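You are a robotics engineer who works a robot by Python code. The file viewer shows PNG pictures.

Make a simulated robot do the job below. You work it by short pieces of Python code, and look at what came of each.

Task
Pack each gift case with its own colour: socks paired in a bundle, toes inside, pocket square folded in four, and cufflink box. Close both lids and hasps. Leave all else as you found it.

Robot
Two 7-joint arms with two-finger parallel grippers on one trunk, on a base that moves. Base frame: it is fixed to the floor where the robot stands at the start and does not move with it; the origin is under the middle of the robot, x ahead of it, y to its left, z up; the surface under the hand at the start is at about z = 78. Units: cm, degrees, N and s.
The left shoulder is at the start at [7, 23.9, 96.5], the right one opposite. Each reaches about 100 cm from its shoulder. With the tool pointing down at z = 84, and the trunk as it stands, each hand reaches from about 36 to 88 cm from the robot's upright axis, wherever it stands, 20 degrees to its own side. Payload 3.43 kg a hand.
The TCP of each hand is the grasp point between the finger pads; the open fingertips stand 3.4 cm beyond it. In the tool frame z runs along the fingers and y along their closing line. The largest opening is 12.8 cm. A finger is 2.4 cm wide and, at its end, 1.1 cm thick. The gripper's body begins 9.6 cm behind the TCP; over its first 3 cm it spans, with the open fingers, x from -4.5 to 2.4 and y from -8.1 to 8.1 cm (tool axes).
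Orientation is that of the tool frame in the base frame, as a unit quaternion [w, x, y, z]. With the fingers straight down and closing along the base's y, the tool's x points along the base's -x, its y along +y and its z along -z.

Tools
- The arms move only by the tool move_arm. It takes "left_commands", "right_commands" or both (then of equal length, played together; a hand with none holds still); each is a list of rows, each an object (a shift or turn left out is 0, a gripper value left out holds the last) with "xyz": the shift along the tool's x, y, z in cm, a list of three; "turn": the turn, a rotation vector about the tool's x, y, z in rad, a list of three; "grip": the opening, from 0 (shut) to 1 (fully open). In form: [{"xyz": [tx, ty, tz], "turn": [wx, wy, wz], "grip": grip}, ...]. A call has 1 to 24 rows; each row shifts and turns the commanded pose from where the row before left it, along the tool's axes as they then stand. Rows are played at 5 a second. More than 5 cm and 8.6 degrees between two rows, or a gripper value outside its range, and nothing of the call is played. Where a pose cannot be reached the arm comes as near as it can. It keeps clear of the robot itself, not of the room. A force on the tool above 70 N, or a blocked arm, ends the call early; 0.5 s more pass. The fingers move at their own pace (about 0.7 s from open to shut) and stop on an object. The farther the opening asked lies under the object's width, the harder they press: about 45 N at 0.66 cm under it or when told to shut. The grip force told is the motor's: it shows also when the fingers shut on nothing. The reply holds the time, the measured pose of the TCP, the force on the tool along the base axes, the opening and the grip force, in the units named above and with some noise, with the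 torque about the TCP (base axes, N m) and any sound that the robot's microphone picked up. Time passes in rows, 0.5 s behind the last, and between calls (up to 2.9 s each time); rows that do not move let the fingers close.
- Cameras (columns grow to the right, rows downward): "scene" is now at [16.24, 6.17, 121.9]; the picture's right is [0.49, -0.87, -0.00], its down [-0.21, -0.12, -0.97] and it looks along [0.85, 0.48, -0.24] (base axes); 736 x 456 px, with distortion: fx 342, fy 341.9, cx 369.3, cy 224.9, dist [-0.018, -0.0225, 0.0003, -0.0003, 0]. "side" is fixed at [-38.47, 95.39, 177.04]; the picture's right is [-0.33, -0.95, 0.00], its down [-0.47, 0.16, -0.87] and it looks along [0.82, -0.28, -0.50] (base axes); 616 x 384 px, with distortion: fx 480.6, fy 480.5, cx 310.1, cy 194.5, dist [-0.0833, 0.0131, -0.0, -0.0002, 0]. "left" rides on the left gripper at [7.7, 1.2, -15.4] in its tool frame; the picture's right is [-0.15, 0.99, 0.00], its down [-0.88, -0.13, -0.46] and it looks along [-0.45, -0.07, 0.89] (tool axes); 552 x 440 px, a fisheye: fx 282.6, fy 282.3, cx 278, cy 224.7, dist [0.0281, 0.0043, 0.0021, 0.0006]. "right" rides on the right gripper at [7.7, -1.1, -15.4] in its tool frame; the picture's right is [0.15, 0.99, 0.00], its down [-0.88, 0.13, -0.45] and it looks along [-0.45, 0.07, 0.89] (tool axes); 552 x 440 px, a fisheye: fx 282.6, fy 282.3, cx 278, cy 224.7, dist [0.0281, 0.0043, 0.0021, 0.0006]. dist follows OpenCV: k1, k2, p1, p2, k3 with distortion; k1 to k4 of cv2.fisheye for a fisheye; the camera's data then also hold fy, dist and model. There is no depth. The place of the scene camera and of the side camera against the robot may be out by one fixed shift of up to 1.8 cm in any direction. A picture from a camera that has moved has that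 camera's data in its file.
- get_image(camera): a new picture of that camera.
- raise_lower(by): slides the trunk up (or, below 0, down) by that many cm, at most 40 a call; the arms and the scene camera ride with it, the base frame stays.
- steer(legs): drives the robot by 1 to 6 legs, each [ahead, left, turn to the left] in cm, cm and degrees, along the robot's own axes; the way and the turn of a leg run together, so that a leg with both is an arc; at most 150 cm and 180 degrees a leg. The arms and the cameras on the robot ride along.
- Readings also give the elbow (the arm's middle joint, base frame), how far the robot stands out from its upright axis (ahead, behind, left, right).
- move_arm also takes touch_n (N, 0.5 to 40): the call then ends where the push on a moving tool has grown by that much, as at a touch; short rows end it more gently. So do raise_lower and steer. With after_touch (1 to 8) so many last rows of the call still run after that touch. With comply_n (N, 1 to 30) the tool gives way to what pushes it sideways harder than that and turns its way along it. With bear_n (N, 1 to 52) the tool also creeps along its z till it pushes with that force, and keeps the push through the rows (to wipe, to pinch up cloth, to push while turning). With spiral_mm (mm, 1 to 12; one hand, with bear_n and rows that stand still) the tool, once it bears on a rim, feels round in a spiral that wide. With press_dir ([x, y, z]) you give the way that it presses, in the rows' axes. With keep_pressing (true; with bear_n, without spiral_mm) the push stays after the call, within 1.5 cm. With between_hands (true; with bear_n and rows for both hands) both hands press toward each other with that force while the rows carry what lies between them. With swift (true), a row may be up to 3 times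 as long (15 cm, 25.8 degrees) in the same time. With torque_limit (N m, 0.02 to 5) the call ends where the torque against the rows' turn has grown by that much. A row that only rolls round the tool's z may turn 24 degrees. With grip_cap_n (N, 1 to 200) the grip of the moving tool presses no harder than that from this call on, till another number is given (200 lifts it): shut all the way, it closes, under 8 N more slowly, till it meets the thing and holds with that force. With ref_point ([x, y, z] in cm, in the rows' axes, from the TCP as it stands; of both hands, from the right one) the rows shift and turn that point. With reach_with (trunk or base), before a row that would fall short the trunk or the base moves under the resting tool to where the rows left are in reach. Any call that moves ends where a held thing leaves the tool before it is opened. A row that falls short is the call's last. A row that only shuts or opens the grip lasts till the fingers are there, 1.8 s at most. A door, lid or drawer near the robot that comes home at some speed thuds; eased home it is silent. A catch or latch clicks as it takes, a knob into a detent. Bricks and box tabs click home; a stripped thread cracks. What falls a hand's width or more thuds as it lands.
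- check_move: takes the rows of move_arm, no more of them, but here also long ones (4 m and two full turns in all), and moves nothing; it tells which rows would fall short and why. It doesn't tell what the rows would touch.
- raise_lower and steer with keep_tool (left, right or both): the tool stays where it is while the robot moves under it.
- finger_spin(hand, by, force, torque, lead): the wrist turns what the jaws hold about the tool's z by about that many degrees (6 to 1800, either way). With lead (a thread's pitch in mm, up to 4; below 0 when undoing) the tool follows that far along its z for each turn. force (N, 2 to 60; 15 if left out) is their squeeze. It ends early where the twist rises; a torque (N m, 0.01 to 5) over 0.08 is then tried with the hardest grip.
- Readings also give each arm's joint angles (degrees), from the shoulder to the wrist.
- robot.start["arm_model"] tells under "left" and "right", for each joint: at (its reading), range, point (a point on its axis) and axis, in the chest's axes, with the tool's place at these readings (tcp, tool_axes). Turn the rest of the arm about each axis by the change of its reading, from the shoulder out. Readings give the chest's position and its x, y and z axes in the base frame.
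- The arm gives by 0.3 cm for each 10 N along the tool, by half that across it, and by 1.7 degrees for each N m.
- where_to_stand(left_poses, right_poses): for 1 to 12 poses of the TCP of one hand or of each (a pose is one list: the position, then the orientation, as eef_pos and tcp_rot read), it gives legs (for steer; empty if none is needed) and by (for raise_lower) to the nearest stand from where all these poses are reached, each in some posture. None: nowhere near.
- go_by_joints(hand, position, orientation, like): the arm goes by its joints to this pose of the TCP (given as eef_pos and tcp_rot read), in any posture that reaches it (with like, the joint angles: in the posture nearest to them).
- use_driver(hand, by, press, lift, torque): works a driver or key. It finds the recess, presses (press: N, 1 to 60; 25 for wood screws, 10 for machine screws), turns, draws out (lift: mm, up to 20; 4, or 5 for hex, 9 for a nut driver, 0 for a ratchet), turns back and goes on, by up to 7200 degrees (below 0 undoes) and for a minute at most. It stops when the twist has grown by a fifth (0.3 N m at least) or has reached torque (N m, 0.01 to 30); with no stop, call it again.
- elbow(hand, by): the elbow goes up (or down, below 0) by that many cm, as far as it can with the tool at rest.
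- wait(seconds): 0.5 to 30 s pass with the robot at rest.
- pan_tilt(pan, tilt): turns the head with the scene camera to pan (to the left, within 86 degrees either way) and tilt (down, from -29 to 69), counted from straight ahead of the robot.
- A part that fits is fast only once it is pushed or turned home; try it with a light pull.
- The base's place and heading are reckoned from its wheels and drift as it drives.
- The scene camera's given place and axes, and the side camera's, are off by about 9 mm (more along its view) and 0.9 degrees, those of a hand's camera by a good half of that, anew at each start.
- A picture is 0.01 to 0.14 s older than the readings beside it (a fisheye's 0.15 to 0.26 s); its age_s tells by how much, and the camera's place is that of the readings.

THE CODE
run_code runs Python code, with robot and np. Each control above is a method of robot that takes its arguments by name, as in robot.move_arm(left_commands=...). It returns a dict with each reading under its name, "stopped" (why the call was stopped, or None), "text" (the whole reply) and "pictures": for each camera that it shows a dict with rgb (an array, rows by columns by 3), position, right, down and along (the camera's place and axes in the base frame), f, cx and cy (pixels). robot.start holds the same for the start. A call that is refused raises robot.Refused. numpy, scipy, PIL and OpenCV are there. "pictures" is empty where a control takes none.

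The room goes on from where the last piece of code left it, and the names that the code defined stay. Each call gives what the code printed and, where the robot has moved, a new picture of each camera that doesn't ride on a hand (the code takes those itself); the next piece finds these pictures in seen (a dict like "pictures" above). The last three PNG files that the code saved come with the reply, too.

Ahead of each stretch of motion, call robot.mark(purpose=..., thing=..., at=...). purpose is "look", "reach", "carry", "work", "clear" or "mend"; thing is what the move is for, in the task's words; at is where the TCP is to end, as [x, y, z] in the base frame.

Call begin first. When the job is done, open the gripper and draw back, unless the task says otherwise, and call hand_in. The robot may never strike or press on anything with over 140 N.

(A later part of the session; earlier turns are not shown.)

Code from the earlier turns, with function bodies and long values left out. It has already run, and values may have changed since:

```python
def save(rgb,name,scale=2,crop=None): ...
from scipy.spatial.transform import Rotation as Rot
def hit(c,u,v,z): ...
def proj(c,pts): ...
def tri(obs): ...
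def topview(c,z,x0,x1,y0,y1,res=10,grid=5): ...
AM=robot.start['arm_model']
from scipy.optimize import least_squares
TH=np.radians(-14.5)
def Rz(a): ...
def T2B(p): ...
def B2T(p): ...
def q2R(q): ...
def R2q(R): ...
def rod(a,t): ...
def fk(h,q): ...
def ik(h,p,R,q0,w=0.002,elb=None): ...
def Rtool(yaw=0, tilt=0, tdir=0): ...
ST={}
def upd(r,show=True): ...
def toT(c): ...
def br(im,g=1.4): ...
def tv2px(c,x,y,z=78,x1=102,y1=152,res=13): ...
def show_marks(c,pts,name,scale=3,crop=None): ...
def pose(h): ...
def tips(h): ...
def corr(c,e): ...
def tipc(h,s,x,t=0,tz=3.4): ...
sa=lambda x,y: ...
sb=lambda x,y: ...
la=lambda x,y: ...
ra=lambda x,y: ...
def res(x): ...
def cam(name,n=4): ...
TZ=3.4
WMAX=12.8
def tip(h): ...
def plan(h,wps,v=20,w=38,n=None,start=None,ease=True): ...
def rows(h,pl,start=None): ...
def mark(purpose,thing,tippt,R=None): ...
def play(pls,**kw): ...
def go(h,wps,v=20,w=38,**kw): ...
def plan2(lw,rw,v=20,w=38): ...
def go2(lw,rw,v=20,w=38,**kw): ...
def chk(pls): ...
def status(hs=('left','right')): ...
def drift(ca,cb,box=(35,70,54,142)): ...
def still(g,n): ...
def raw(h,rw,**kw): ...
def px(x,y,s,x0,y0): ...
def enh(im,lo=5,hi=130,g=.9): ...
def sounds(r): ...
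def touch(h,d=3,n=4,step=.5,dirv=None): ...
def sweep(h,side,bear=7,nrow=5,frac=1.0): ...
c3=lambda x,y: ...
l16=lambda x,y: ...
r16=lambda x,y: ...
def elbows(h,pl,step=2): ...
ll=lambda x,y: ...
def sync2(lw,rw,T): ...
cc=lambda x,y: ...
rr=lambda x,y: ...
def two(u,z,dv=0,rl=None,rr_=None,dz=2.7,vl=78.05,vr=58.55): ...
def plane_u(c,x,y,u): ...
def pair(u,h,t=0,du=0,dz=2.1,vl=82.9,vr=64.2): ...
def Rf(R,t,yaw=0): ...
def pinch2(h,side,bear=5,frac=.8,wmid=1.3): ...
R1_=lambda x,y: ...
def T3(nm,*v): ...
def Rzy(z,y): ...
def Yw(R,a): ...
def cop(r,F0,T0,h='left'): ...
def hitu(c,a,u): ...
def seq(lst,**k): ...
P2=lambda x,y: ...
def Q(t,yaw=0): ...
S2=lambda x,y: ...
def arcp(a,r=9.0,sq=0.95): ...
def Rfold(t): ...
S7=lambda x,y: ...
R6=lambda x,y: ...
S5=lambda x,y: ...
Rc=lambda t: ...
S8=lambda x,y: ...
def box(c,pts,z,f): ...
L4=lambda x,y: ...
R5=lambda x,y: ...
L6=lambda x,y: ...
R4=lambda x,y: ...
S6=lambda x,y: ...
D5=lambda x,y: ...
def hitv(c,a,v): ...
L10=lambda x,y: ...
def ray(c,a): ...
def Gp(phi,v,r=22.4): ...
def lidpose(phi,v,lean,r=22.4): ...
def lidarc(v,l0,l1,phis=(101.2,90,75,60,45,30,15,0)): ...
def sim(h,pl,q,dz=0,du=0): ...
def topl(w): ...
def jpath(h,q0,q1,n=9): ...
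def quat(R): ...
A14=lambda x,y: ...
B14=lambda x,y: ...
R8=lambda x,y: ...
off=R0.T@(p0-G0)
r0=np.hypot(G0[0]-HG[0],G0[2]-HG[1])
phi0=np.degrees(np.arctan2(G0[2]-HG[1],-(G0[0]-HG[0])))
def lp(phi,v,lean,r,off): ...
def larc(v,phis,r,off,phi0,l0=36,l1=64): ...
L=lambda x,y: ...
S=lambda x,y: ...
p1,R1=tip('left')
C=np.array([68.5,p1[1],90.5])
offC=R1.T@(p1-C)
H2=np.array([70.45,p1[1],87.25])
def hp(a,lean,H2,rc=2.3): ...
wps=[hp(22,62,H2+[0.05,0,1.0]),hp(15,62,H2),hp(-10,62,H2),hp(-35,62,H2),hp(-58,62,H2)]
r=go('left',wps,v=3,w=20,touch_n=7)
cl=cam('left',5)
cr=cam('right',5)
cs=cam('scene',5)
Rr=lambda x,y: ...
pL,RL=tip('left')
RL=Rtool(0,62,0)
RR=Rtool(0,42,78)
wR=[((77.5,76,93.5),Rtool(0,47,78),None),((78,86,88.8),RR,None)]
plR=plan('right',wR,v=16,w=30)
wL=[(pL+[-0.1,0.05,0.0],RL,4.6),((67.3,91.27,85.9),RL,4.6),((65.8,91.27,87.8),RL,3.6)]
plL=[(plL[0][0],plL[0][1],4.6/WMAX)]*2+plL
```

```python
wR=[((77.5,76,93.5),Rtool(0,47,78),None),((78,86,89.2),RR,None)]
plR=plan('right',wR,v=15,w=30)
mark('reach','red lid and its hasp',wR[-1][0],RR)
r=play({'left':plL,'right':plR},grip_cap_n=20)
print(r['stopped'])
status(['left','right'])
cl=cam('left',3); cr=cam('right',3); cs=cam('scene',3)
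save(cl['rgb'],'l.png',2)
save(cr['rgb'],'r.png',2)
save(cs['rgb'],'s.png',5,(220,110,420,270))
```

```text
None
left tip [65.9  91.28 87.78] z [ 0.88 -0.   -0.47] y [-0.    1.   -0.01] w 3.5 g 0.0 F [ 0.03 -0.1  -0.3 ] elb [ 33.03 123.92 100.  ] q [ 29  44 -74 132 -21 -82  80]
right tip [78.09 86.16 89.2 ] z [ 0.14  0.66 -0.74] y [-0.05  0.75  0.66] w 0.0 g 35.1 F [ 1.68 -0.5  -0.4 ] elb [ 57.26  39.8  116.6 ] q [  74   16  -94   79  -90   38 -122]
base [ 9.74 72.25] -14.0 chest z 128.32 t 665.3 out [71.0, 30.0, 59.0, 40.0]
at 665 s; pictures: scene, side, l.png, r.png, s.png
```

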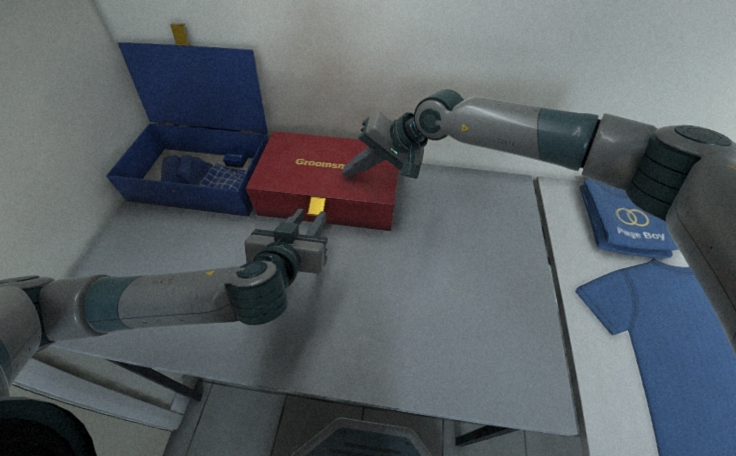

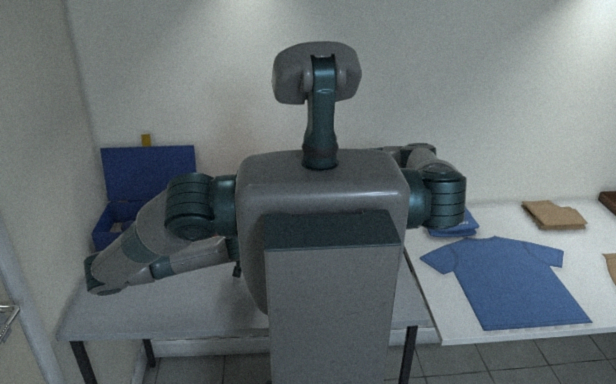

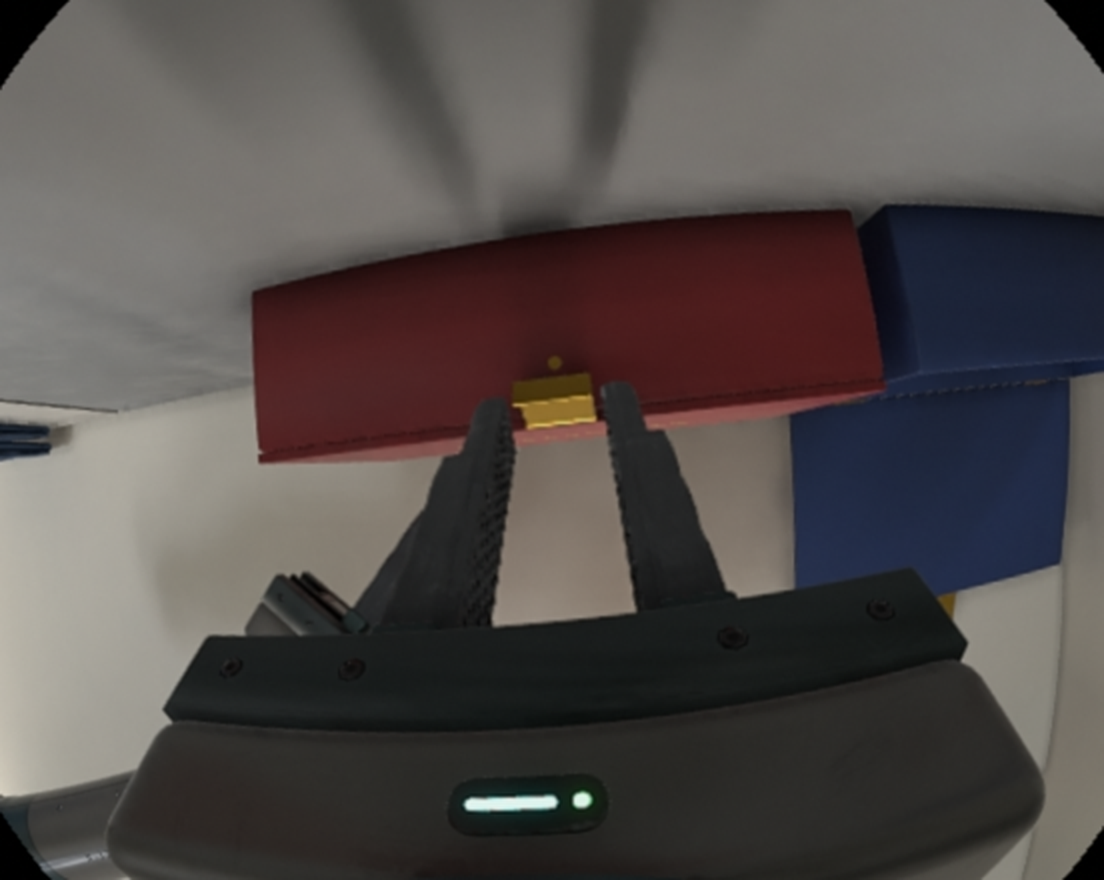

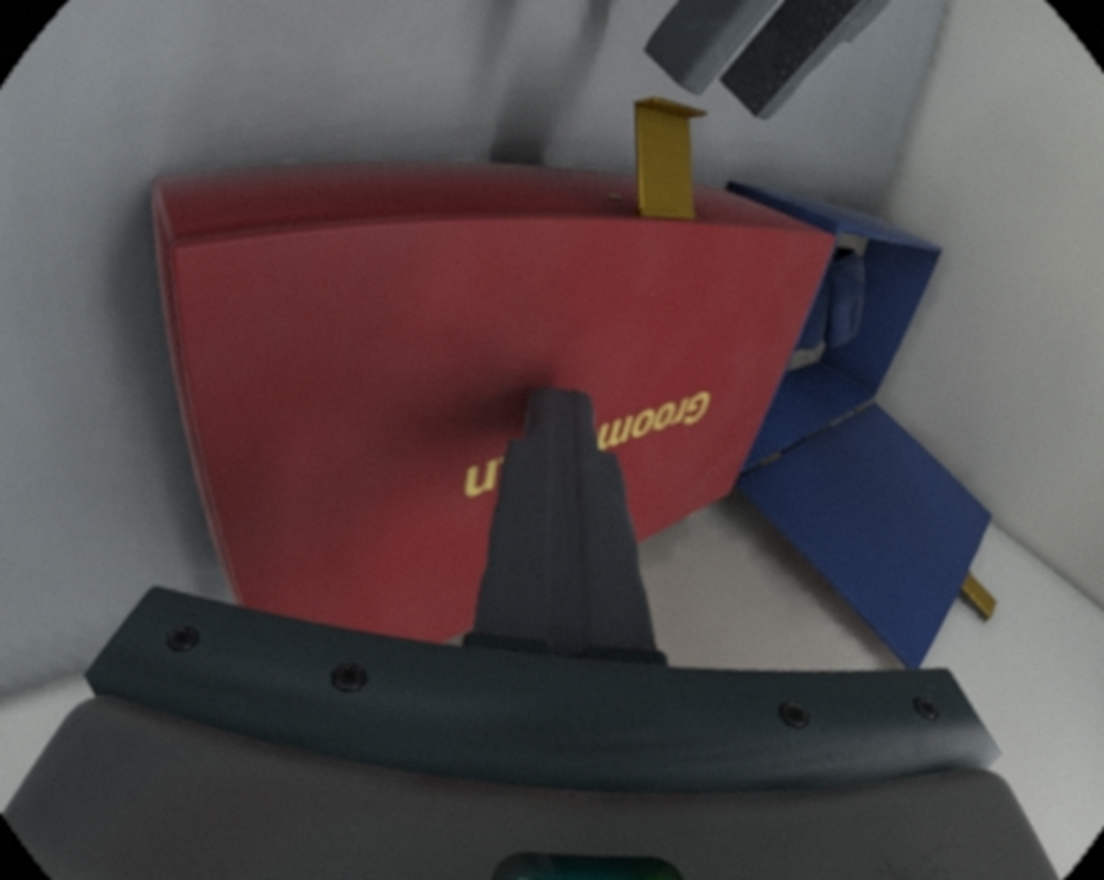

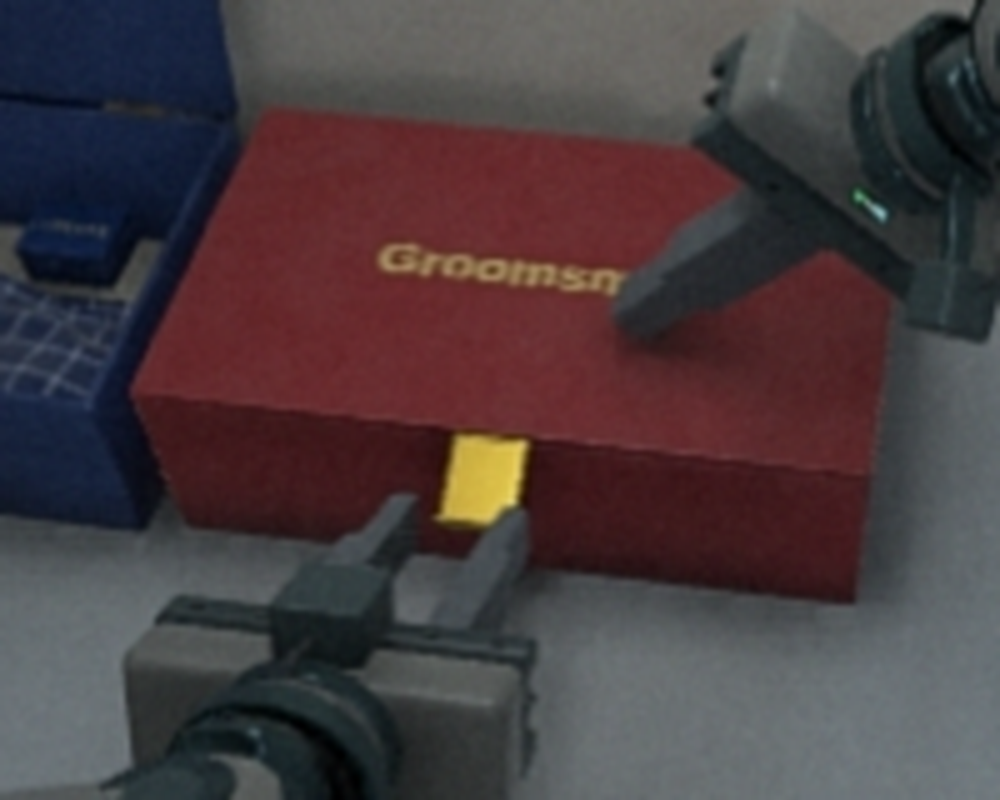

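```python
p,R=tip('right'); dn=[float(a) for a in R.T@np.array([0,0,-1.])]
mark('work','red lid (hold it down)',p+[0,0,-0.9],R)
r=raw('right',[{'xyz':[0,0,0]} for i in range(6)],bear_n=15,press_dir=dn,keep_pressing=True)
print(r['stopped']); print(r['text'][:600])
status(['right'])
cr=cam('right',4); cl=cam('left',4)
print('hasp base near',hitv(cr,(641/2,216/2),89.68),' far',hitv(cr,(694/2,218/2),92.88))
save(cr['rgb'],'r.png',6,(280,0,420,130))
```

```text
>> right_still pressing with 15
None
t: 666.6
left_eef_pos: [83.68, 72.55, 89.4]
left_tcp_rot: [0.51, 0.105, 0.851, -0.067]
left_wrist_force: [0.4, -0.1, 0.0]
left_mean force: [0.16, 0.04, -0.08]
left_torque: [0.0, 0.03, -0.01]
left_width: 3.5
left_grasp_force: 0.0
left_joint angles: [29.1, 44.0, -73.5, 132.1, -20.9, -82.4, 80.2]
left_elbow: [63.0, 111.6, 100.0]
right_eef_pos: [96.15, 61.77, 90.87]
right_tcp_rot: [0.12, 0.118, 0.923, 0.345]
right_wrist_force: [-0.9, -1.9, 14.7]
right_mean force: [0.33, -1.47, 8.03]
right_still pressing with: 15
right_torque: [0.33, 0.22, 0.19]
right_width: 0.0
right_grasp_force: 34.9
right_joint 
right tip [78.1  86.14 88.38] z [ 0.14  0.67 -0.73] y [-0.05  0.74  0.67] w 0.0 g 34.9 F [-0.4  -2.06 14.7 ] elb [ 57.01  39.95 115.7 ] q [  73   16  -93   78  -90   38 -124]
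base [ 9.73 72.24] -14.0 chest z 128.34 t 666.6 out [71.0, 30.0, 59.0, 40.0]
hasp base near [71.29 89.68 86.81]  far [71.19 92.88 86.86]
at 667 s; pictures: scene, side, r.png
```

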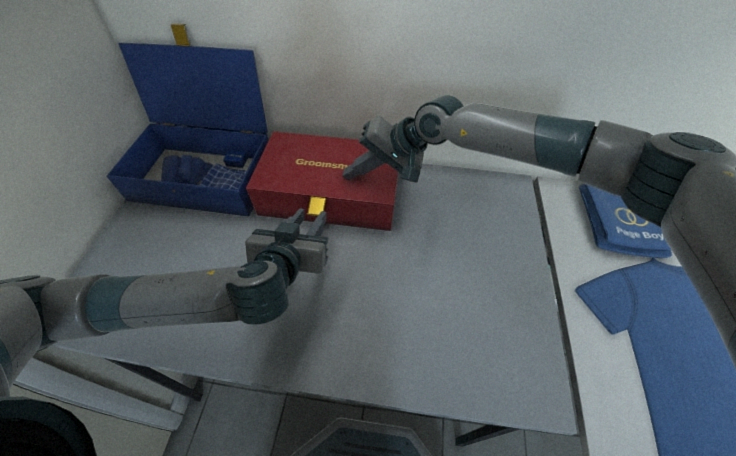

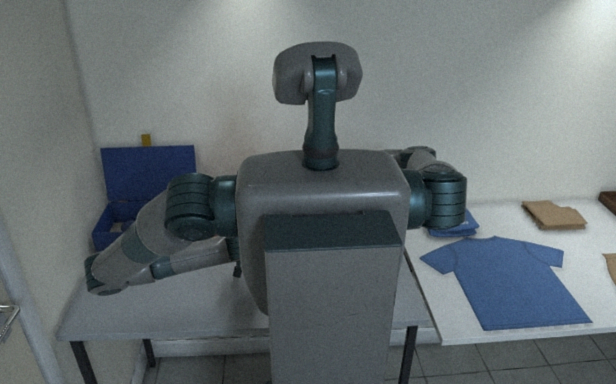

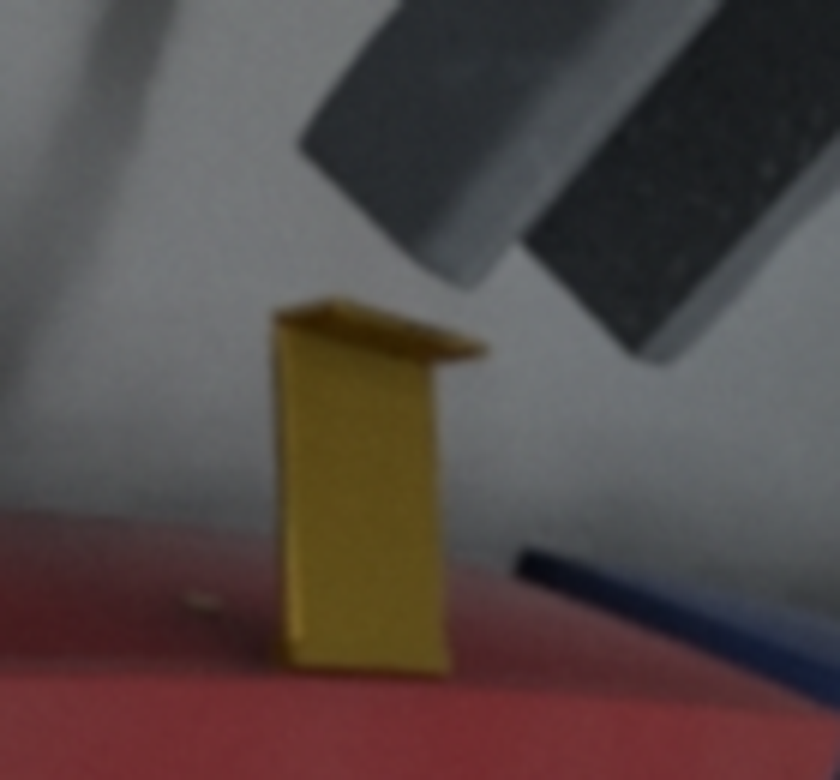

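```python
vv=91.27; RL=Rtool(0,62,0)
wL=[((66.3,vv,88.7),RL,0.0),((67.2,vv,88.6),RL,0.0),((68.0,vv,87.6),RL,0),((68.75,vv,86.2),RL,0),((69.4,vv,85.1),RL,0),((69.7,vv,84.45),RL,0)]
mark('work','hasp of the red case',(70.3,vv,84.4),RL)
pl=plan('left',wL,v=5,w=30)
pl=[(p,R,0.0) for p,R,g in pl]
r=play({'left':pl})
print(r['stopped']); status(['left','right'])
cr=cam('right',4); cl=cam('left',4)
save(cr['rgb'],'r.png',6,(250,0,390,130))
save(cl['rgb'],'l.png',4,(180,130,380,330))
```

```text
>> right_still pressing with 15
None
left tip [69.83 91.3  84.51] z [ 0.88  0.   -0.47] y [-0.  1.  0.] w 0.0 g 3.0 F [ 0.24 -0.14  0.1 ] elb [ 34.03 122.83  99.6 ] q [ 30  42 -73 123 -21 -76  82]
right tip [78.11 86.14 88.38] z [ 0.14  0.67 -0.73] y [-0.05  0.74  0.67] w 0.0 g 35.2 F [-0.62 -1.61 14.3 ] elb [ 57.01  39.95 115.7 ] q [  73   16  -93   78  -90   38 -124]
base [ 9.74 72.25] -14.0 chest z 128.39 t 669.4 out [71.0, 30.0, 58.0, 40.0]
at 669 s; pictures: scene, side, r.png, l.png
```

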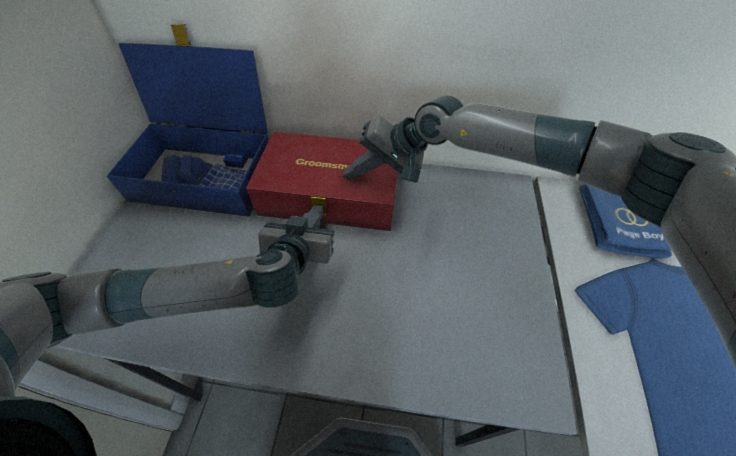

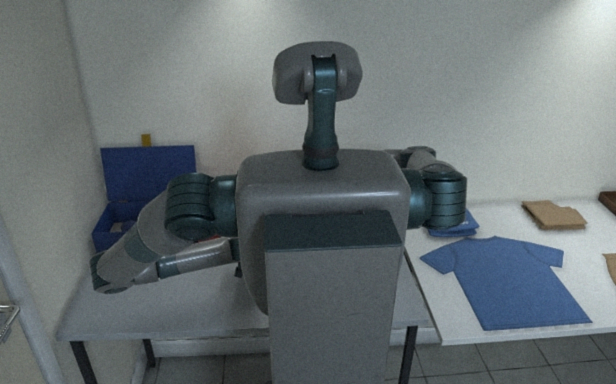

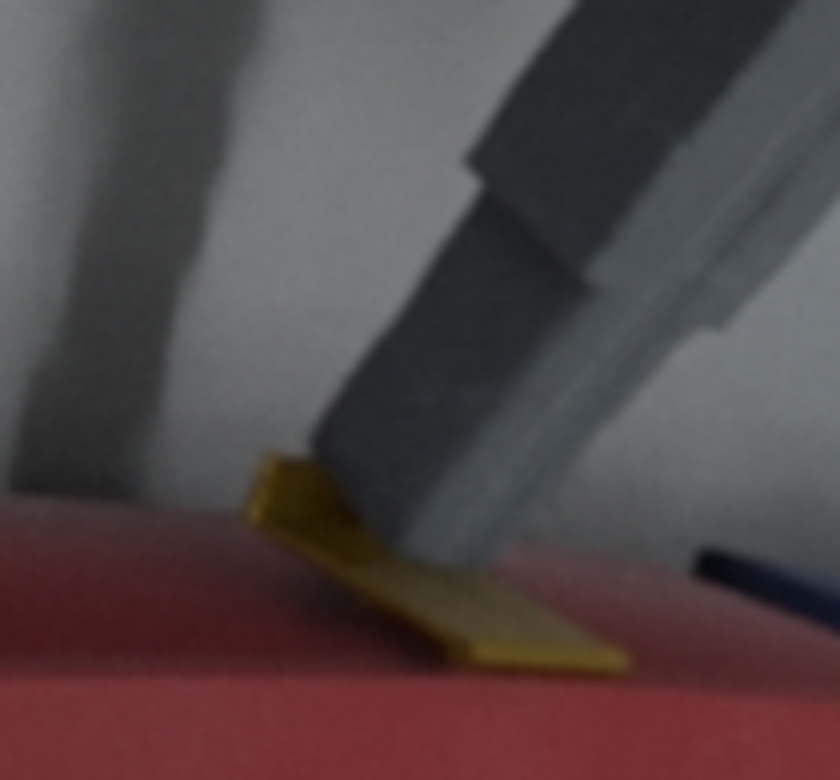

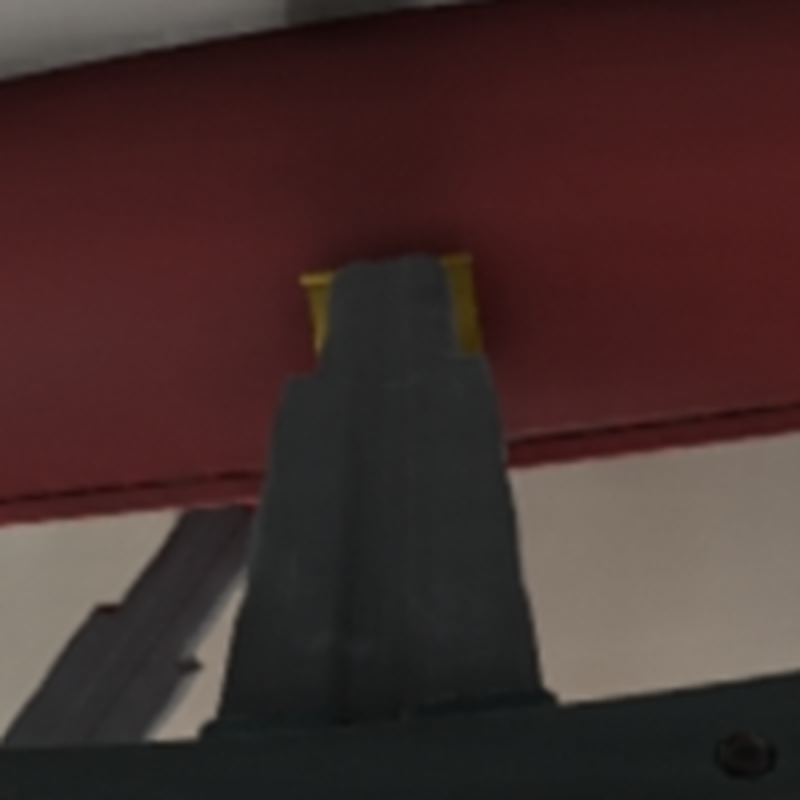

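```python
r=touch('left',d=1.4,n=10,step=0.2,dirv=[1,0,-0.1])
print(r['stopped']); status(['left','right'])
cr=cam('right',4); cl=cam('left',4)
save(cr['rgb'],'r.png',6,(250,0,390,130))
save(cl['rgb'],'l.png',4,(180,130,380,330))
```

```text
STOPPED stopped in row 6 (left hand): the force on the tool changed by as much as was asked; the commanded pose now lies on the row's line, as far along as the tool got
  >> right_still pressing with 15
  >> heard click
stopped in row 6 (left hand): the force on the tool changed by as much as was asked; the commanded pose now lies on the row's line, as far along as the tool got
left tip [70.46 91.31 84.43] z [ 0.88  0.   -0.47] y [-0.  1.  0.] w 0.0 g 3.1 F [-0.13  0.48  0.1 ] elb [ 34.47 122.74  99.9 ] q [ 31  42 -74 122 -20 -75  82]
right tip [78.36 86.15 88.36] z [ 0.15  0.67 -0.73] y [-0.05  0.74  0.67] w 0.0 g 34.8 F [ 2.78 -1.97 15.  ] elb [ 57.01  39.95 115.7 ] q [  73   16  -93   78  -90   37 -124]
base [ 9.75 72.24] -14.1 chest z 128.44 t 671.2 out [71.0, 30.0, 58.0, 40.0]
at 671 s; pictures: scene, side, r.png, l.png
```

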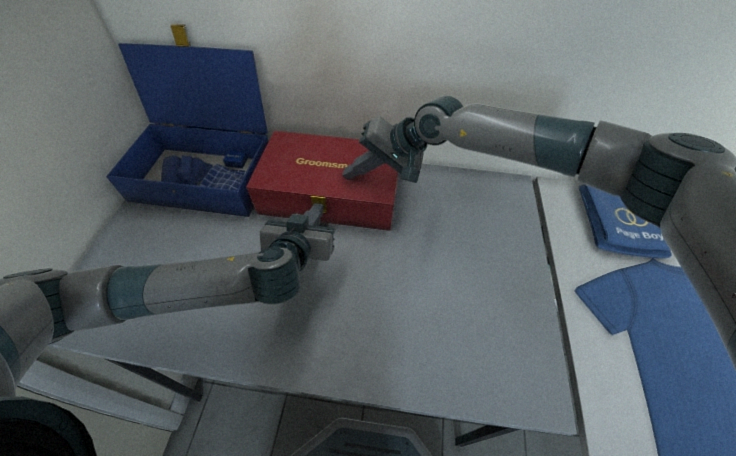

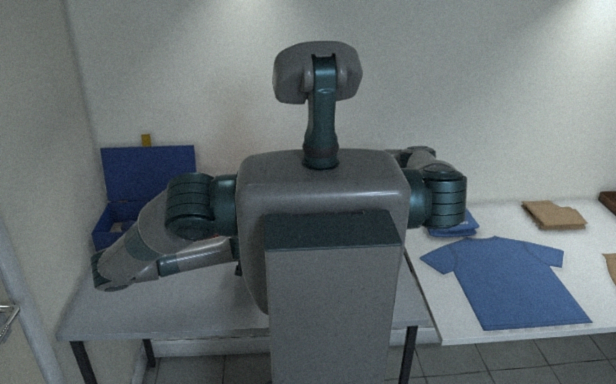

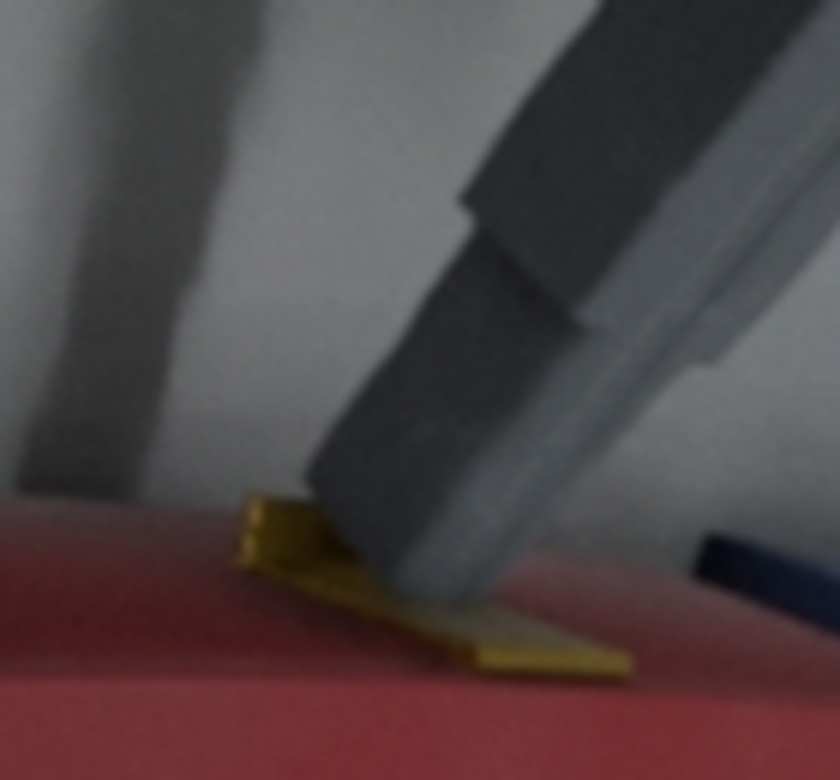

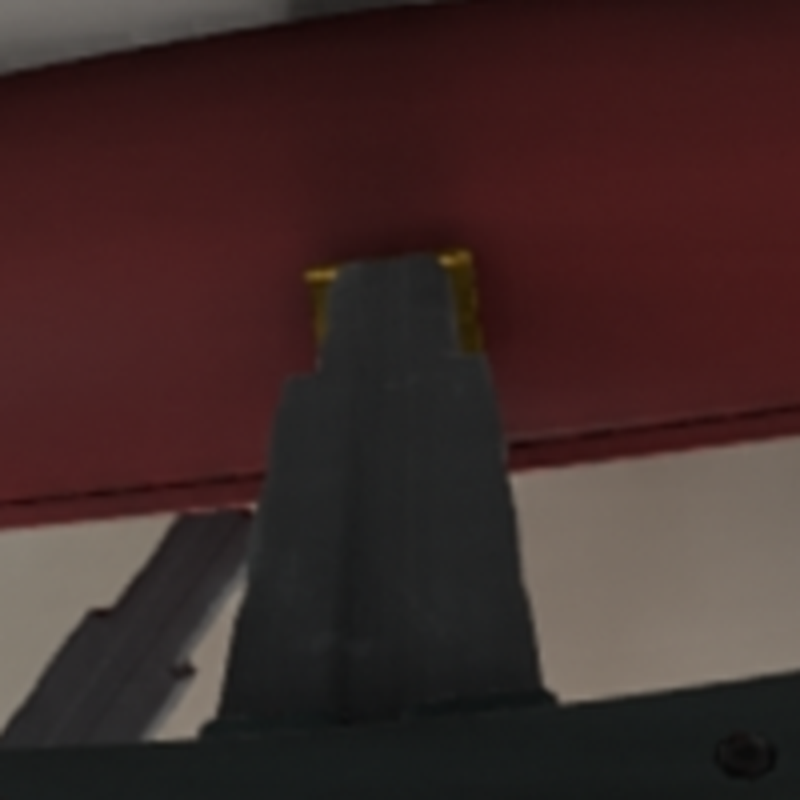

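```python
Rr=lambda x,y:px(x,y,6,250,0)
a=hitv(cr,Rr(478,662),89.68); b=hitv(cr,Rr(240,565),89.68); print(a,b,np.degrees(np.arctan2(b[2]-a[2],-(b[0]-a[0]))))
vb=125.9
Rg=Rtool(0,36,0)
wA=[((66.5,92.5,86.0),Rtool(0,62,0),0.0),((67,104,96),Rtool(0,55,0),2.0),((80,120,108),Rtool(0,43,0),5.0),((90,vb,109.0),Rg,5.0),((94.2,vb,108.3),Rg,5.0)]
wB=larc(vb,[94,85,75,65,55,45,35,25,15,8,3],r0,off,phi0)
pl=plan('left',wA+wB+[((70,vb,84.4),Rtool(0,62,0),0)],v=18,w=35)
print(len(pl)); E=elbows('left',pl,2); print(E)
```

```text
[71.42 89.68 87.62] [71.38 89.68 83.45] -89.4469307550774
29
[[ 33. 124. 100.   0.  29.  44. -74. 125. -21. -77.  83.]
 [ 33. 127. 104.   0.  31.  51. -72. 133. -14. -78.  81.]
 [ 31. 132. 111.   0.  37.  62. -68. 138.   0. -74.  80.]
 [ 29. 136. 117.   0.  43.  71. -64. 138.  16. -68.  75.]
 [ 28. 137. 121.   0.  51.  75. -60. 131.  35. -63.  64.]
 [ 30. 137. 122.   0.  59.  74. -58. 118.  51. -62.  48.]
 [ 33. 135. 122.   0.  64.  69. -57. 103.  61. -65.  33.]
 [ 39. 132. 123.   0.  71.  60. -57.  82.  67. -69.  18.]
 [ 45. 128. 123.   0.  75.  51. -58.  64.  67. -68.   9.]
 [ 36. 134. 122.   0.  67.  64. -57.  88.  66. -63.  21.]
 [ 28. 137. 123.   0.  58.  76. -58. 104.  60. -51.  33.]
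 [ 22. 139. 125.   0.  48.  85. -62. 113.  42. -36.  51.]
 [ 20. 139. 125.   0.  36.  87. -66. 116.   6. -28.  84.]
 [ 21. 138. 121.   0.  22.  83. -64. 111. -31. -30. 114.]
 [ 22. 137. 118.   0.  22.  77. -65. 104. -33. -28. 114.]
 [ 22. 137. 118.   0.  22.  77. -65. 104. -33. -28. 114.]]
at 671 s; pictures: none, as the robot has not moved
```

```python
cp=B2T(ST['chest position']);A=Rz(np.radians(ST['robot x, y, heading'][2])-TH)
def ikz(h,tp,R,q,ez):
    p=np.array(tp)-R[:,2]*TZ
    rg=np.array(AM[h]['range'])
    def f(q):
        pp,RR,pts=fk(h,q)
        return np.r_[pp-A.T@(p-cp),Rot.from_matrix((A.T@R).T@RR).as_rotvec()*30,0.1*(pts[3][2]+cp[2]-ez),1e-4*(q-q0)]
    q0=np.clip(np.array(q,float),rg[:,0]+.01,rg[:,1]-.01)
    s=least_squares(f,q0,bounds=(rg[:,0],rg[:,1]));return s.x,np.linalg.norm(s.fun[:6]),A@fk(h,s.x)[2][3]+cp
arc=plan('left',wB+[((70,vb,84.4),Rtool(0,62,0),0)],v=10,w=25,start=(np.array([94.2,vb,108.3]),Rg))
q=[75,51,-58,64,67,-68,9]
for ez in [118,114,111,108,106]:
    q,e,el=ikz('left',(94.2,vb,108.3),Rg,q,ez)
    print('ez',ez,np.round(q),round(e,2),np.round(el))
    S_=sim('left',arc,q); print(np.round(S_[[4,8,12,16,-1]]))
```

```text
ez 118 [ 66.  44. -33.  63.  53. -78.   2.] 0.0 [ 47. 125. 118.]
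[[ 36. 131. 115.   0.  48.  57. -26.  91.  56. -74.  15.]
 [ 26. 136. 115.   0.  27.  68. -18. 107.  55. -60.  25.]
 [ 19. 137. 116.   0.  -4.  74.  -4. 115.  42. -43.  38.]
 [ 13. 134. 109.   0. -19.  63.   4. 114.  28. -33.  38.]
 [ 13. 131. 103.   0. -14.  54.  -3. 104.  23. -24.  33.]]
ez 114 [ 61.  34. -10.  63.  35. -88.  -7.] 0.0 [ 49. 120. 114.]
[[ 41. 124. 106.   0.  42.  40.   1.  91.  40. -91.  -0.]
 [ 32. 125. 101.   0.  24.  40.  12. 107.  42. -87.   2.]
 [ 24. 122.  95.   0.   7.  36.  23. 115.  42. -77.  -3.]
 [ 16. 118.  91.   0.  -5.  28.  28. 114.  44. -62. -12.]
 [ 15. 115.  90.   0.  -6.  24.  25. 104.  46. -48. -22.]]
ez 111 [ 61.  22.  12.  63.  15. -94. -20.] 0.02 [ 52. 113. 112.]
[[  47.  114.  104.    0.   46.   23.   20.   91.   20. -102.  -19.]
 [  40.  113.   97.    0.   33.   20.   30.  107.   26. -102.  -21.]
 [  33.  110.   91.    0.   20.   16.   39.  115.   32.  -95.  -26.]
 [  26.  105.   88.    0.   10.    9.   45.  114.   38.  -81.  -36.]
 [  24.  102.   87.    0.    7.    5.   46.  104.   42.  -69.  -46.]]
ez 108 [ 61.  22.  12.  64.  15. -94. -20.] 0.06 [ 52. 113. 112.]
[[  47.  114.  104.    0.   46.   23.   20.   91.   20. -102.  -19.]
 [  40.  113.   97.    0.   33.   20.   30.  107.   26. -102.  -21.]
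 [  33.  110.   91.    0.   20.   15.   39.  115.   32.  -95.  -26.]
 [  26.  105.   88.    0.   10.    9.   45.  114.   38.  -81.  -36.]
 [  24.  102.   87.    0.    7.    5.   46.  104.   42.  -69.  -46.]]
ez 106 [ 61.  22.  12.  64.  15. -94. -20.] 0.09 [ 52. 113. 112.]
[[  47.  114.  104.    0.   46.   23.   20.   91.   20. -102.  -19.]
 [  40.  113.   97.    0.   33.   20.   30.  107.   26. -102.  -21.]
 [  33.  110.   91.    0.   20.   15.   39.  115.   32.  -95.  -26.]
 [  26.  105.   88.    0.   10.    9.   45.  114.   38.  -81.  -36.]
 [  24.  102.   87.    0.    7.    5.   46.  104.   42.  -69.  -46.]]
at 671 s; pictures: none, as the robot has not moved
```

```python
pre=np.array([89.5,vb,108.8])
qg,e,el=ikz('left',(94.2,vb,108.3),Rg,[61,34,-10,63,35,-88,-7],114.4); print(np.round(qg),e,np.round(el))
Sb=sim('left',topl([((x,vb,108.5),Rg) for x in (93,92,91,90,89.5)]),qg); qpre=Sb[-1,4:]; print(np.round(Sb[-1]))
print(np.round(sim('left',arc,qg)[[4,8,12,16,-1]]))
back=[((67.5,91.6,85.6),Rtool(0,62,0),0.0),((65,95,92),Rtool(0,60,0),3.0)]
plb=plan('left',back,v=12,w=30); qb=sim('left',plb,np.array(ST['left_joint angles']))[-1,4:]; print(np.round(qb))
jpath('left',qb,qpre,11)
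# right hand reach on the blue lid
for tp,ln,td in [((76,116,88.4),42,60),((76,118,88.4),45,55),((76,120,88.4),50,55)]:
    plr=plan('right',[((78.2,87,92),Rtool(0,42,78),None),((77,100,94),Rtool(0,45,70),None),(tp,Rtool(0,ln,td),None)],v=15,w=30)
    chk({'right':plr}); print(elbows('right',plr,50)[-1])
```

```text
[ 61.  35. -13.  63.  37. -87.  -6.] 5.496342741570113e-07 [ 49. 120. 114.]
[ 46. 123. 112.   0.  54.  39.  -9.  76.  40. -92.  -2.]
[[ 40. 125. 107.   0.  42.  42.  -2.  91.  42. -89.   2.]
 [ 31. 126. 102.   0.  23.  44.  10. 107.  44. -84.   4.]
 [ 22. 124.  96.   0.   5.  39.  21. 115.  43. -74.   1.]
 [ 15. 120.  93.   0.  -7.  31.  26. 114.  44. -59.  -9.]
 [ 14. 117.  91.   0.  -8.  27.  22. 104.  46. -45. -18.]]
[ 32.  51. -71. 139. -13. -83.  79.]
0.0 tip [65. 95. 92.] elb [ 33. 128. 104.] wrist [ 42.  95. 105.] cam [45. 96. 95.]
0.1 tip [70. 99. 93.] elb [ 34. 127. 105.] wrist [ 47.  96. 107.] cam [50. 98. 96.]
0.2 tip [ 75. 103.  95.] elb [ 36. 127. 105.] wrist [ 52.  97. 108.] cam [ 55. 101.  98.]
0.3 tip [ 79. 107.  97.] elb [ 37. 126. 106.] wrist [ 57.  99. 111.] cam [ 59. 104. 101.]
0.4 tip [ 82. 111.  99.] elb [ 39. 126. 106.] wrist [ 62. 102. 114.] cam [ 63. 107. 104.]
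0.5 tip [ 84. 115. 101.] elb [ 40. 125. 107.] wrist [ 65. 105. 117.] cam [ 66. 110. 107.]
0.6 tip [ 86. 119. 103.] elb [ 41. 125. 108.] wrist [ 68. 109. 120.] cam [ 68. 113. 110.]
0.7 tip [ 87. 121. 104.] elb [ 42. 124. 109.] wrist [ 71. 113. 124.] cam [ 70. 117. 113.]
0.8 tip [ 88. 124. 106.] elb [ 44. 124. 110.] wrist [ 72. 117. 126.] cam [ 71. 120. 116.]
0.9 tip [ 89. 125. 107.] elb [ 45. 123. 111.] wrist [ 73. 122. 129.] cam [ 72. 124. 118.]
1.0 tip [ 90. 126. 108.] elb [ 46. 123. 112.] wrist [ 74. 126. 130.] cam [ 72. 127. 119.]
CHECK right hand would fall short: row 12, 13 (row 12: joint 2 at its end (1 is at the shoulder); short by 1.3 cm and 1.0 degrees; no clear posture reaches the last pose from here; it does with the base 10.0 cm ahead and 0.0 to the left; with reach_with the robot looks for a place from which the rows are in reach)
[  52.   68.  114.    2.   68.  -23.  -90.   45. -121.   39. -104.]
CHECK right hand would fall short: row 12, 13 (row 12: joint 2 at its end (1 is at the shoulder); short by 2.7 cm and 1.0 degrees; no clear posture reaches the last pose from here; it does with the base 7.1 cm ahead and 7.1 to the left; with reach_with the robot looks for a place from which the rows are in reach)
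[  51.   68.  113.    3.   66.  -23.  -90.   48. -133.   38.  -96.]
CHECK right hand would fall short: row 12, 13, 14 (row 12: joint 2 at its end (1 is at the shoulder); short by 1.1 cm and 1.0 degrees; no clear posture reaches the last pose from here; it does with the base 7.1 cm ahead and 7.1 to the left; with reach_with the robot looks for a place from which the rows are in reach)
[  51.   68.  112.    4.   64.  -23.  -90.   49. -140.   34.  -92.]
at 671 s; pictures: scene, side
```

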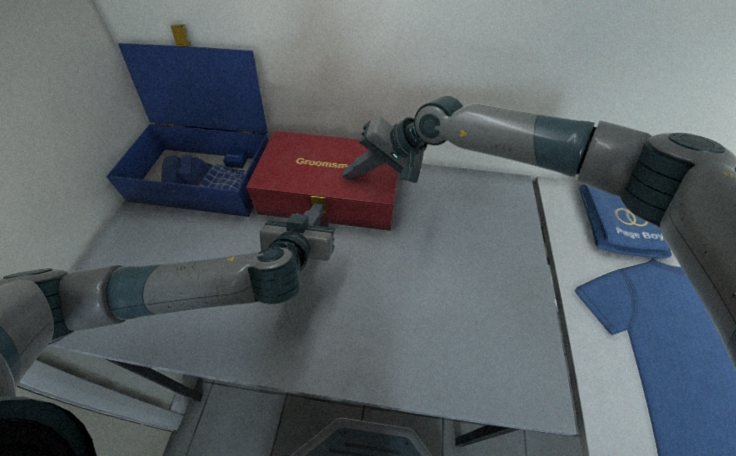

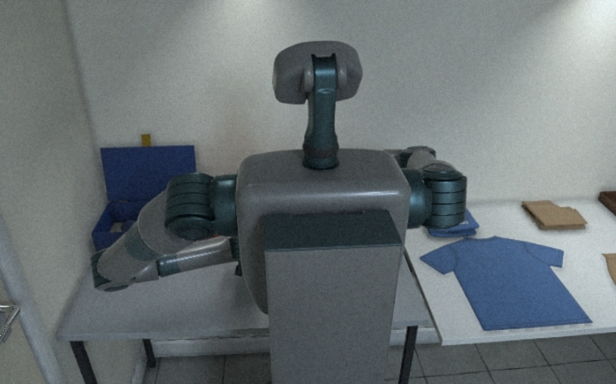

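```python
qr=np.array(ST['right_joint angles'])
for u in (74,77,80):
  for v in (116,119,122):
    for ln,td in ((45,78),(52,78),(52,90),(55,70)):
        R=Rtool(0,ln,td)
        w=topl([((78.2,87,92),Rtool(0,42,78)),((77,95,93),Rtool(0,45,78)),((77,103,93),Rtool(0,47,78)),((u,v-6,91),R),((u,v,88.4),R)])
        s=sim('right',w,qr)[-1]
        if s[3]<0.3: print(u,v,ln,td,np.round(s))
```

```text
74 116 52 78 [  52.   67.  113.    0.   65.  -22.  -88.   38.  -89.   31. -133.]
74 116 55 70 [  52.   65.  111.    0.   63.  -19.  -88.   48. -114.   26. -112.]
77 116 55 70 [  51.   68.  112.    0.   64.  -23.  -87.   36.  -98.   25. -131.]
at 671 s; pictures: none, as the robot has not moved
```

```python
def lowest(R):
    c=np.array([[x,y,z] for x in(-4.5,2.4) for y in(-8.1,8.1) for z in(-13,-16)]+[[x,-1.1+y,-18.8+z] for x in (5.7,9.7) for y in(-2,2) for z in(-2,2)])
    return (c@R.T)[:8,2].min(),(c@R.T)[8:,2].min()
for ln,td in ((55,70),(58,70),(55,75)):
  for roll in (-60,-40,0,40,60,90):
    R=Rtool(0,ln,td)@Rz(np.radians(roll))
    Rm=Rtool(0,47,76)@Rz(np.radians(roll*.6))
    w=topl([((78.2,87,92),Rtool(0,42,78)),((77,95,93),Rtool(0,45,78)@Rz(np.radians(roll*.3))),((77,103,93),Rm),((75.5,110,91),R),((75.5,116,88.4),R)])
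    s=sim('right',w,qr)[-1]
    print(ln,td,roll,np.round(lowest(R),1),np.round(s),np.round(R@[7.7,-1.1,-18.8]))
```

```text
55 70 -60 [4.4 1.4] [  53.   67.  116.    0.   72.  -21. -109.   44.  -91.   15. -172.] [ -7. -19.   4.]
55 70 -40 [2.4 1.5] [  52.   67.  112.    0.   66.  -21.  -93.   43. -102.   23. -159.] [ -9. -17.   5.]
55 70 0 [0.5 4.5] [  52.   67.  112.    0.   64.  -20.  -89.   43. -105.   24. -120.] [-12. -14.   8.]
55 70 40 [-0.   8.8] [  51.   67.  111.    0.   62.  -21.  -85.   43. -109.   26.  -81.] [-12. -11.  12.]
55 70 60 [ 0.  10.7] [  51.   67.  110.    0.   61.  -21.  -83.   43. -110.   27.  -62.] [-11. -10.  14.]
55 70 90 [ 1.7 13.2] [  51.   67.  110.    0.   60.  -21.  -80.   43. -113.   29.  -33.] [ -7. -10.  16.]
58 70 -60 [3.7 0.3] [  53.   66.  115.    0.   71.  -20. -109.   45.  -92.   11. -172.] [ -7. -19.   3.]
58 70 -40 [1.7 0.5] [  52.   66.  111.    0.   64.  -19.  -92.   44. -104.   20. -160.] [ -9. -18.   4.]
58 70 0 [-0.3  3.6] [  52.   66.  110.    0.   62.  -19.  -88.   44. -107.   22. -121.] [-13. -14.   7.]
58 70 40 [-0.9  8.1] [  51.   66.  110.    0.   60.  -19.  -84.   44. -110.   24.  -83.] [-12. -12.  11.]
58 70 60 [-0.8 10. ] [  51.   66.  109.    0.   59.  -20.  -81.   44. -111.   25.  -64.] [-11. -11.  13.]
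58 70 90 [ 1.  12.5] [  50.   66.  108.    0.   58.  -20.  -78.   44. -114.   26.  -36.] [ -8. -10.  16.]
55 75 -60 [3.8 1.3] [  54.   66.  116.    2.   72.  -20. -107.   47.  -90.   16. -172.] [ -6. -19.   4.]
55 75 -40 [2.  1.7] [  52.   67.  112.    0.   65.  -21.  -90.   39.  -90.   25. -172.] [ -8. -18.   5.]
55 75 0 [0.5 5.1] [  51.   67.  112.    0.   64.  -22.  -86.   37.  -90.   27. -136.] [-11. -15.   8.]
55 75 40 [-0.1  9.3] [ 51.  67. 111.   0.  63. -22. -85.  37. -92.  28. -96.] [-11. -12.  13.]
55 75 60 [ 0.2 11.1] [ 51.  67. 111.   0.  63. -22. -83.  37. -93.  28. -76.] [ -9. -11.  15.]
55 75 90 [ 2.2 13.5] [ 51.  67. 111.   0.  62. -22. -81.  37. -95.  29. -46.] [ -6. -10.  17.]
at 671 s; pictures: none, as the robot has not moved
```

```python
back=[((67.5,91.8,85.8),Rtool(0,62,0),0.0),((65.5,95,91.5),Rtool(0,60,0),5.0)]
mark('clear','hasp of the red case',back[-1][0],back[-1][1])
r=go('left',back,v=14,w=30); print(r['stopped'])
cl0=cam('left',3); cr0=cam('right',3)
mark('reach','hasp of the blue lid',pre,Rg)
tcp=T2B(pre-Rg[:,2]*TZ)
print(np.round(tcp,2),np.round(quat(Rg),3),np.round(quat(tip('left')[1]),3),ST['left_tcp_rot'])
save(cl0['rgb'],'l.png',2); save(cr0['rgb'],'r.png',6,(250,0,390,130))
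```

```text
>> right_still pressing with 15
None
[116.24  99.98 111.55] [ 0.31  0.12  0.94 -0.04] [ 0.49  0.11  0.86 -0.06] [0.495, 0.113, 0.859, -0.064]
at 673 s; pictures: scene, side, l.png, r.png
```

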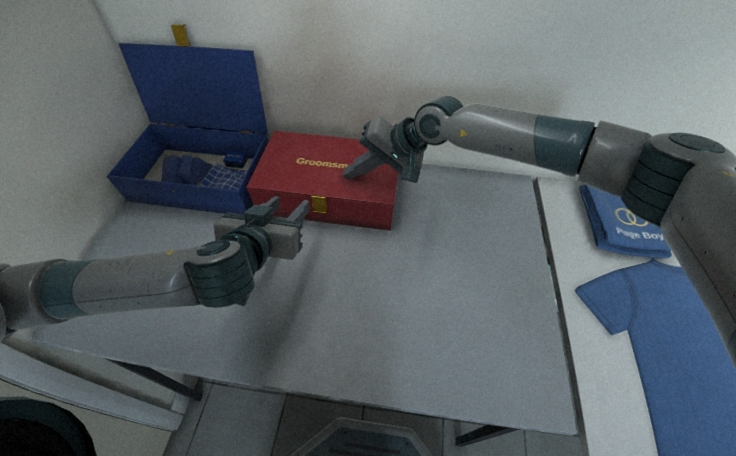

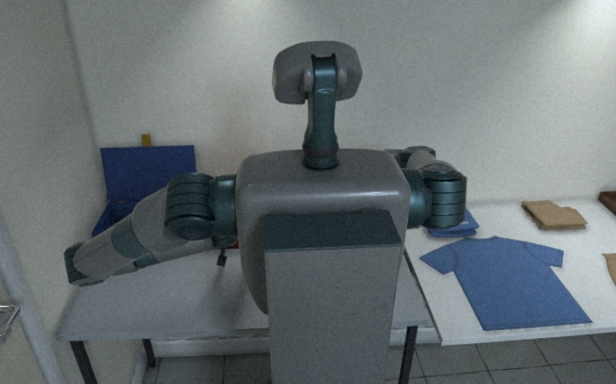

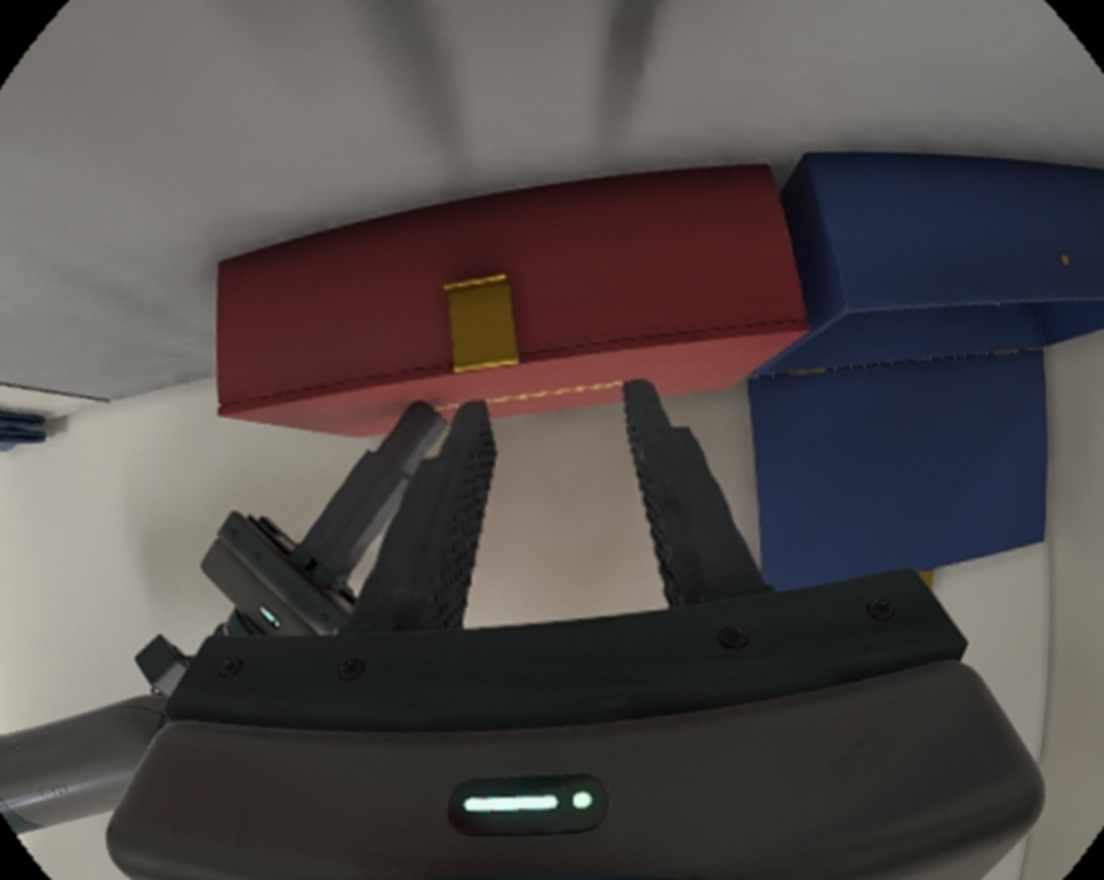

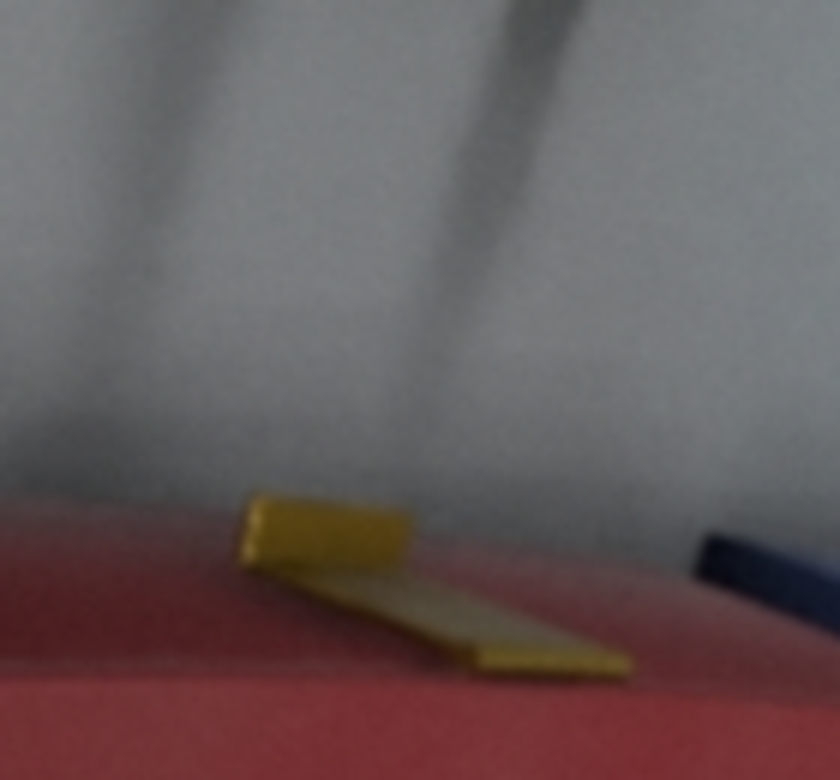

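```python
r=upd(robot.go_by_joints(hand='left',position=[float(a) for a in tcp],orientation=quat(Rg),like=[float(a) for a in qpre])); sounds(r)
print(r['stopped']); status(['left','right'])
cl=cam('left',4); cr=cam('right',4); cs=cam('scene',4)
save(cl['rgb'],'l.png',2); save(cs['rgb'],'s.png',5,(110,0,290,130)); save(cr['rgb'],'r.png',6,(430,240,552,350))
```

```text
>> right_still pressing with 15
None
left tip [ 89.47 125.91 108.79] z [ 0.59  0.   -0.81] y [-0.  1.  0.] w 5.0 g 0.1 F [-0.08  0.29 -0.5 ] elb [ 44.02 125.73 113.8 ] q [ 57  45 -19  78  48 -88   4]
right tip [78.35 86.16 88.37] z [ 0.15  0.66 -0.73] y [-0.05  0.75  0.66] w 0.0 g 34.6 F [ 3.49 -3.12 15.1 ] elb [ 56.94  39.83 115.8 ] q [  73   16  -94   78  -90   37 -124]
base [ 9.74 72.25] -14.0 chest z 128.41 t 676.2 out [81.0, 30.0, 62.0, 40.0]
at 676 s; pictures: scene, side, l.png, s.png, r.png
```

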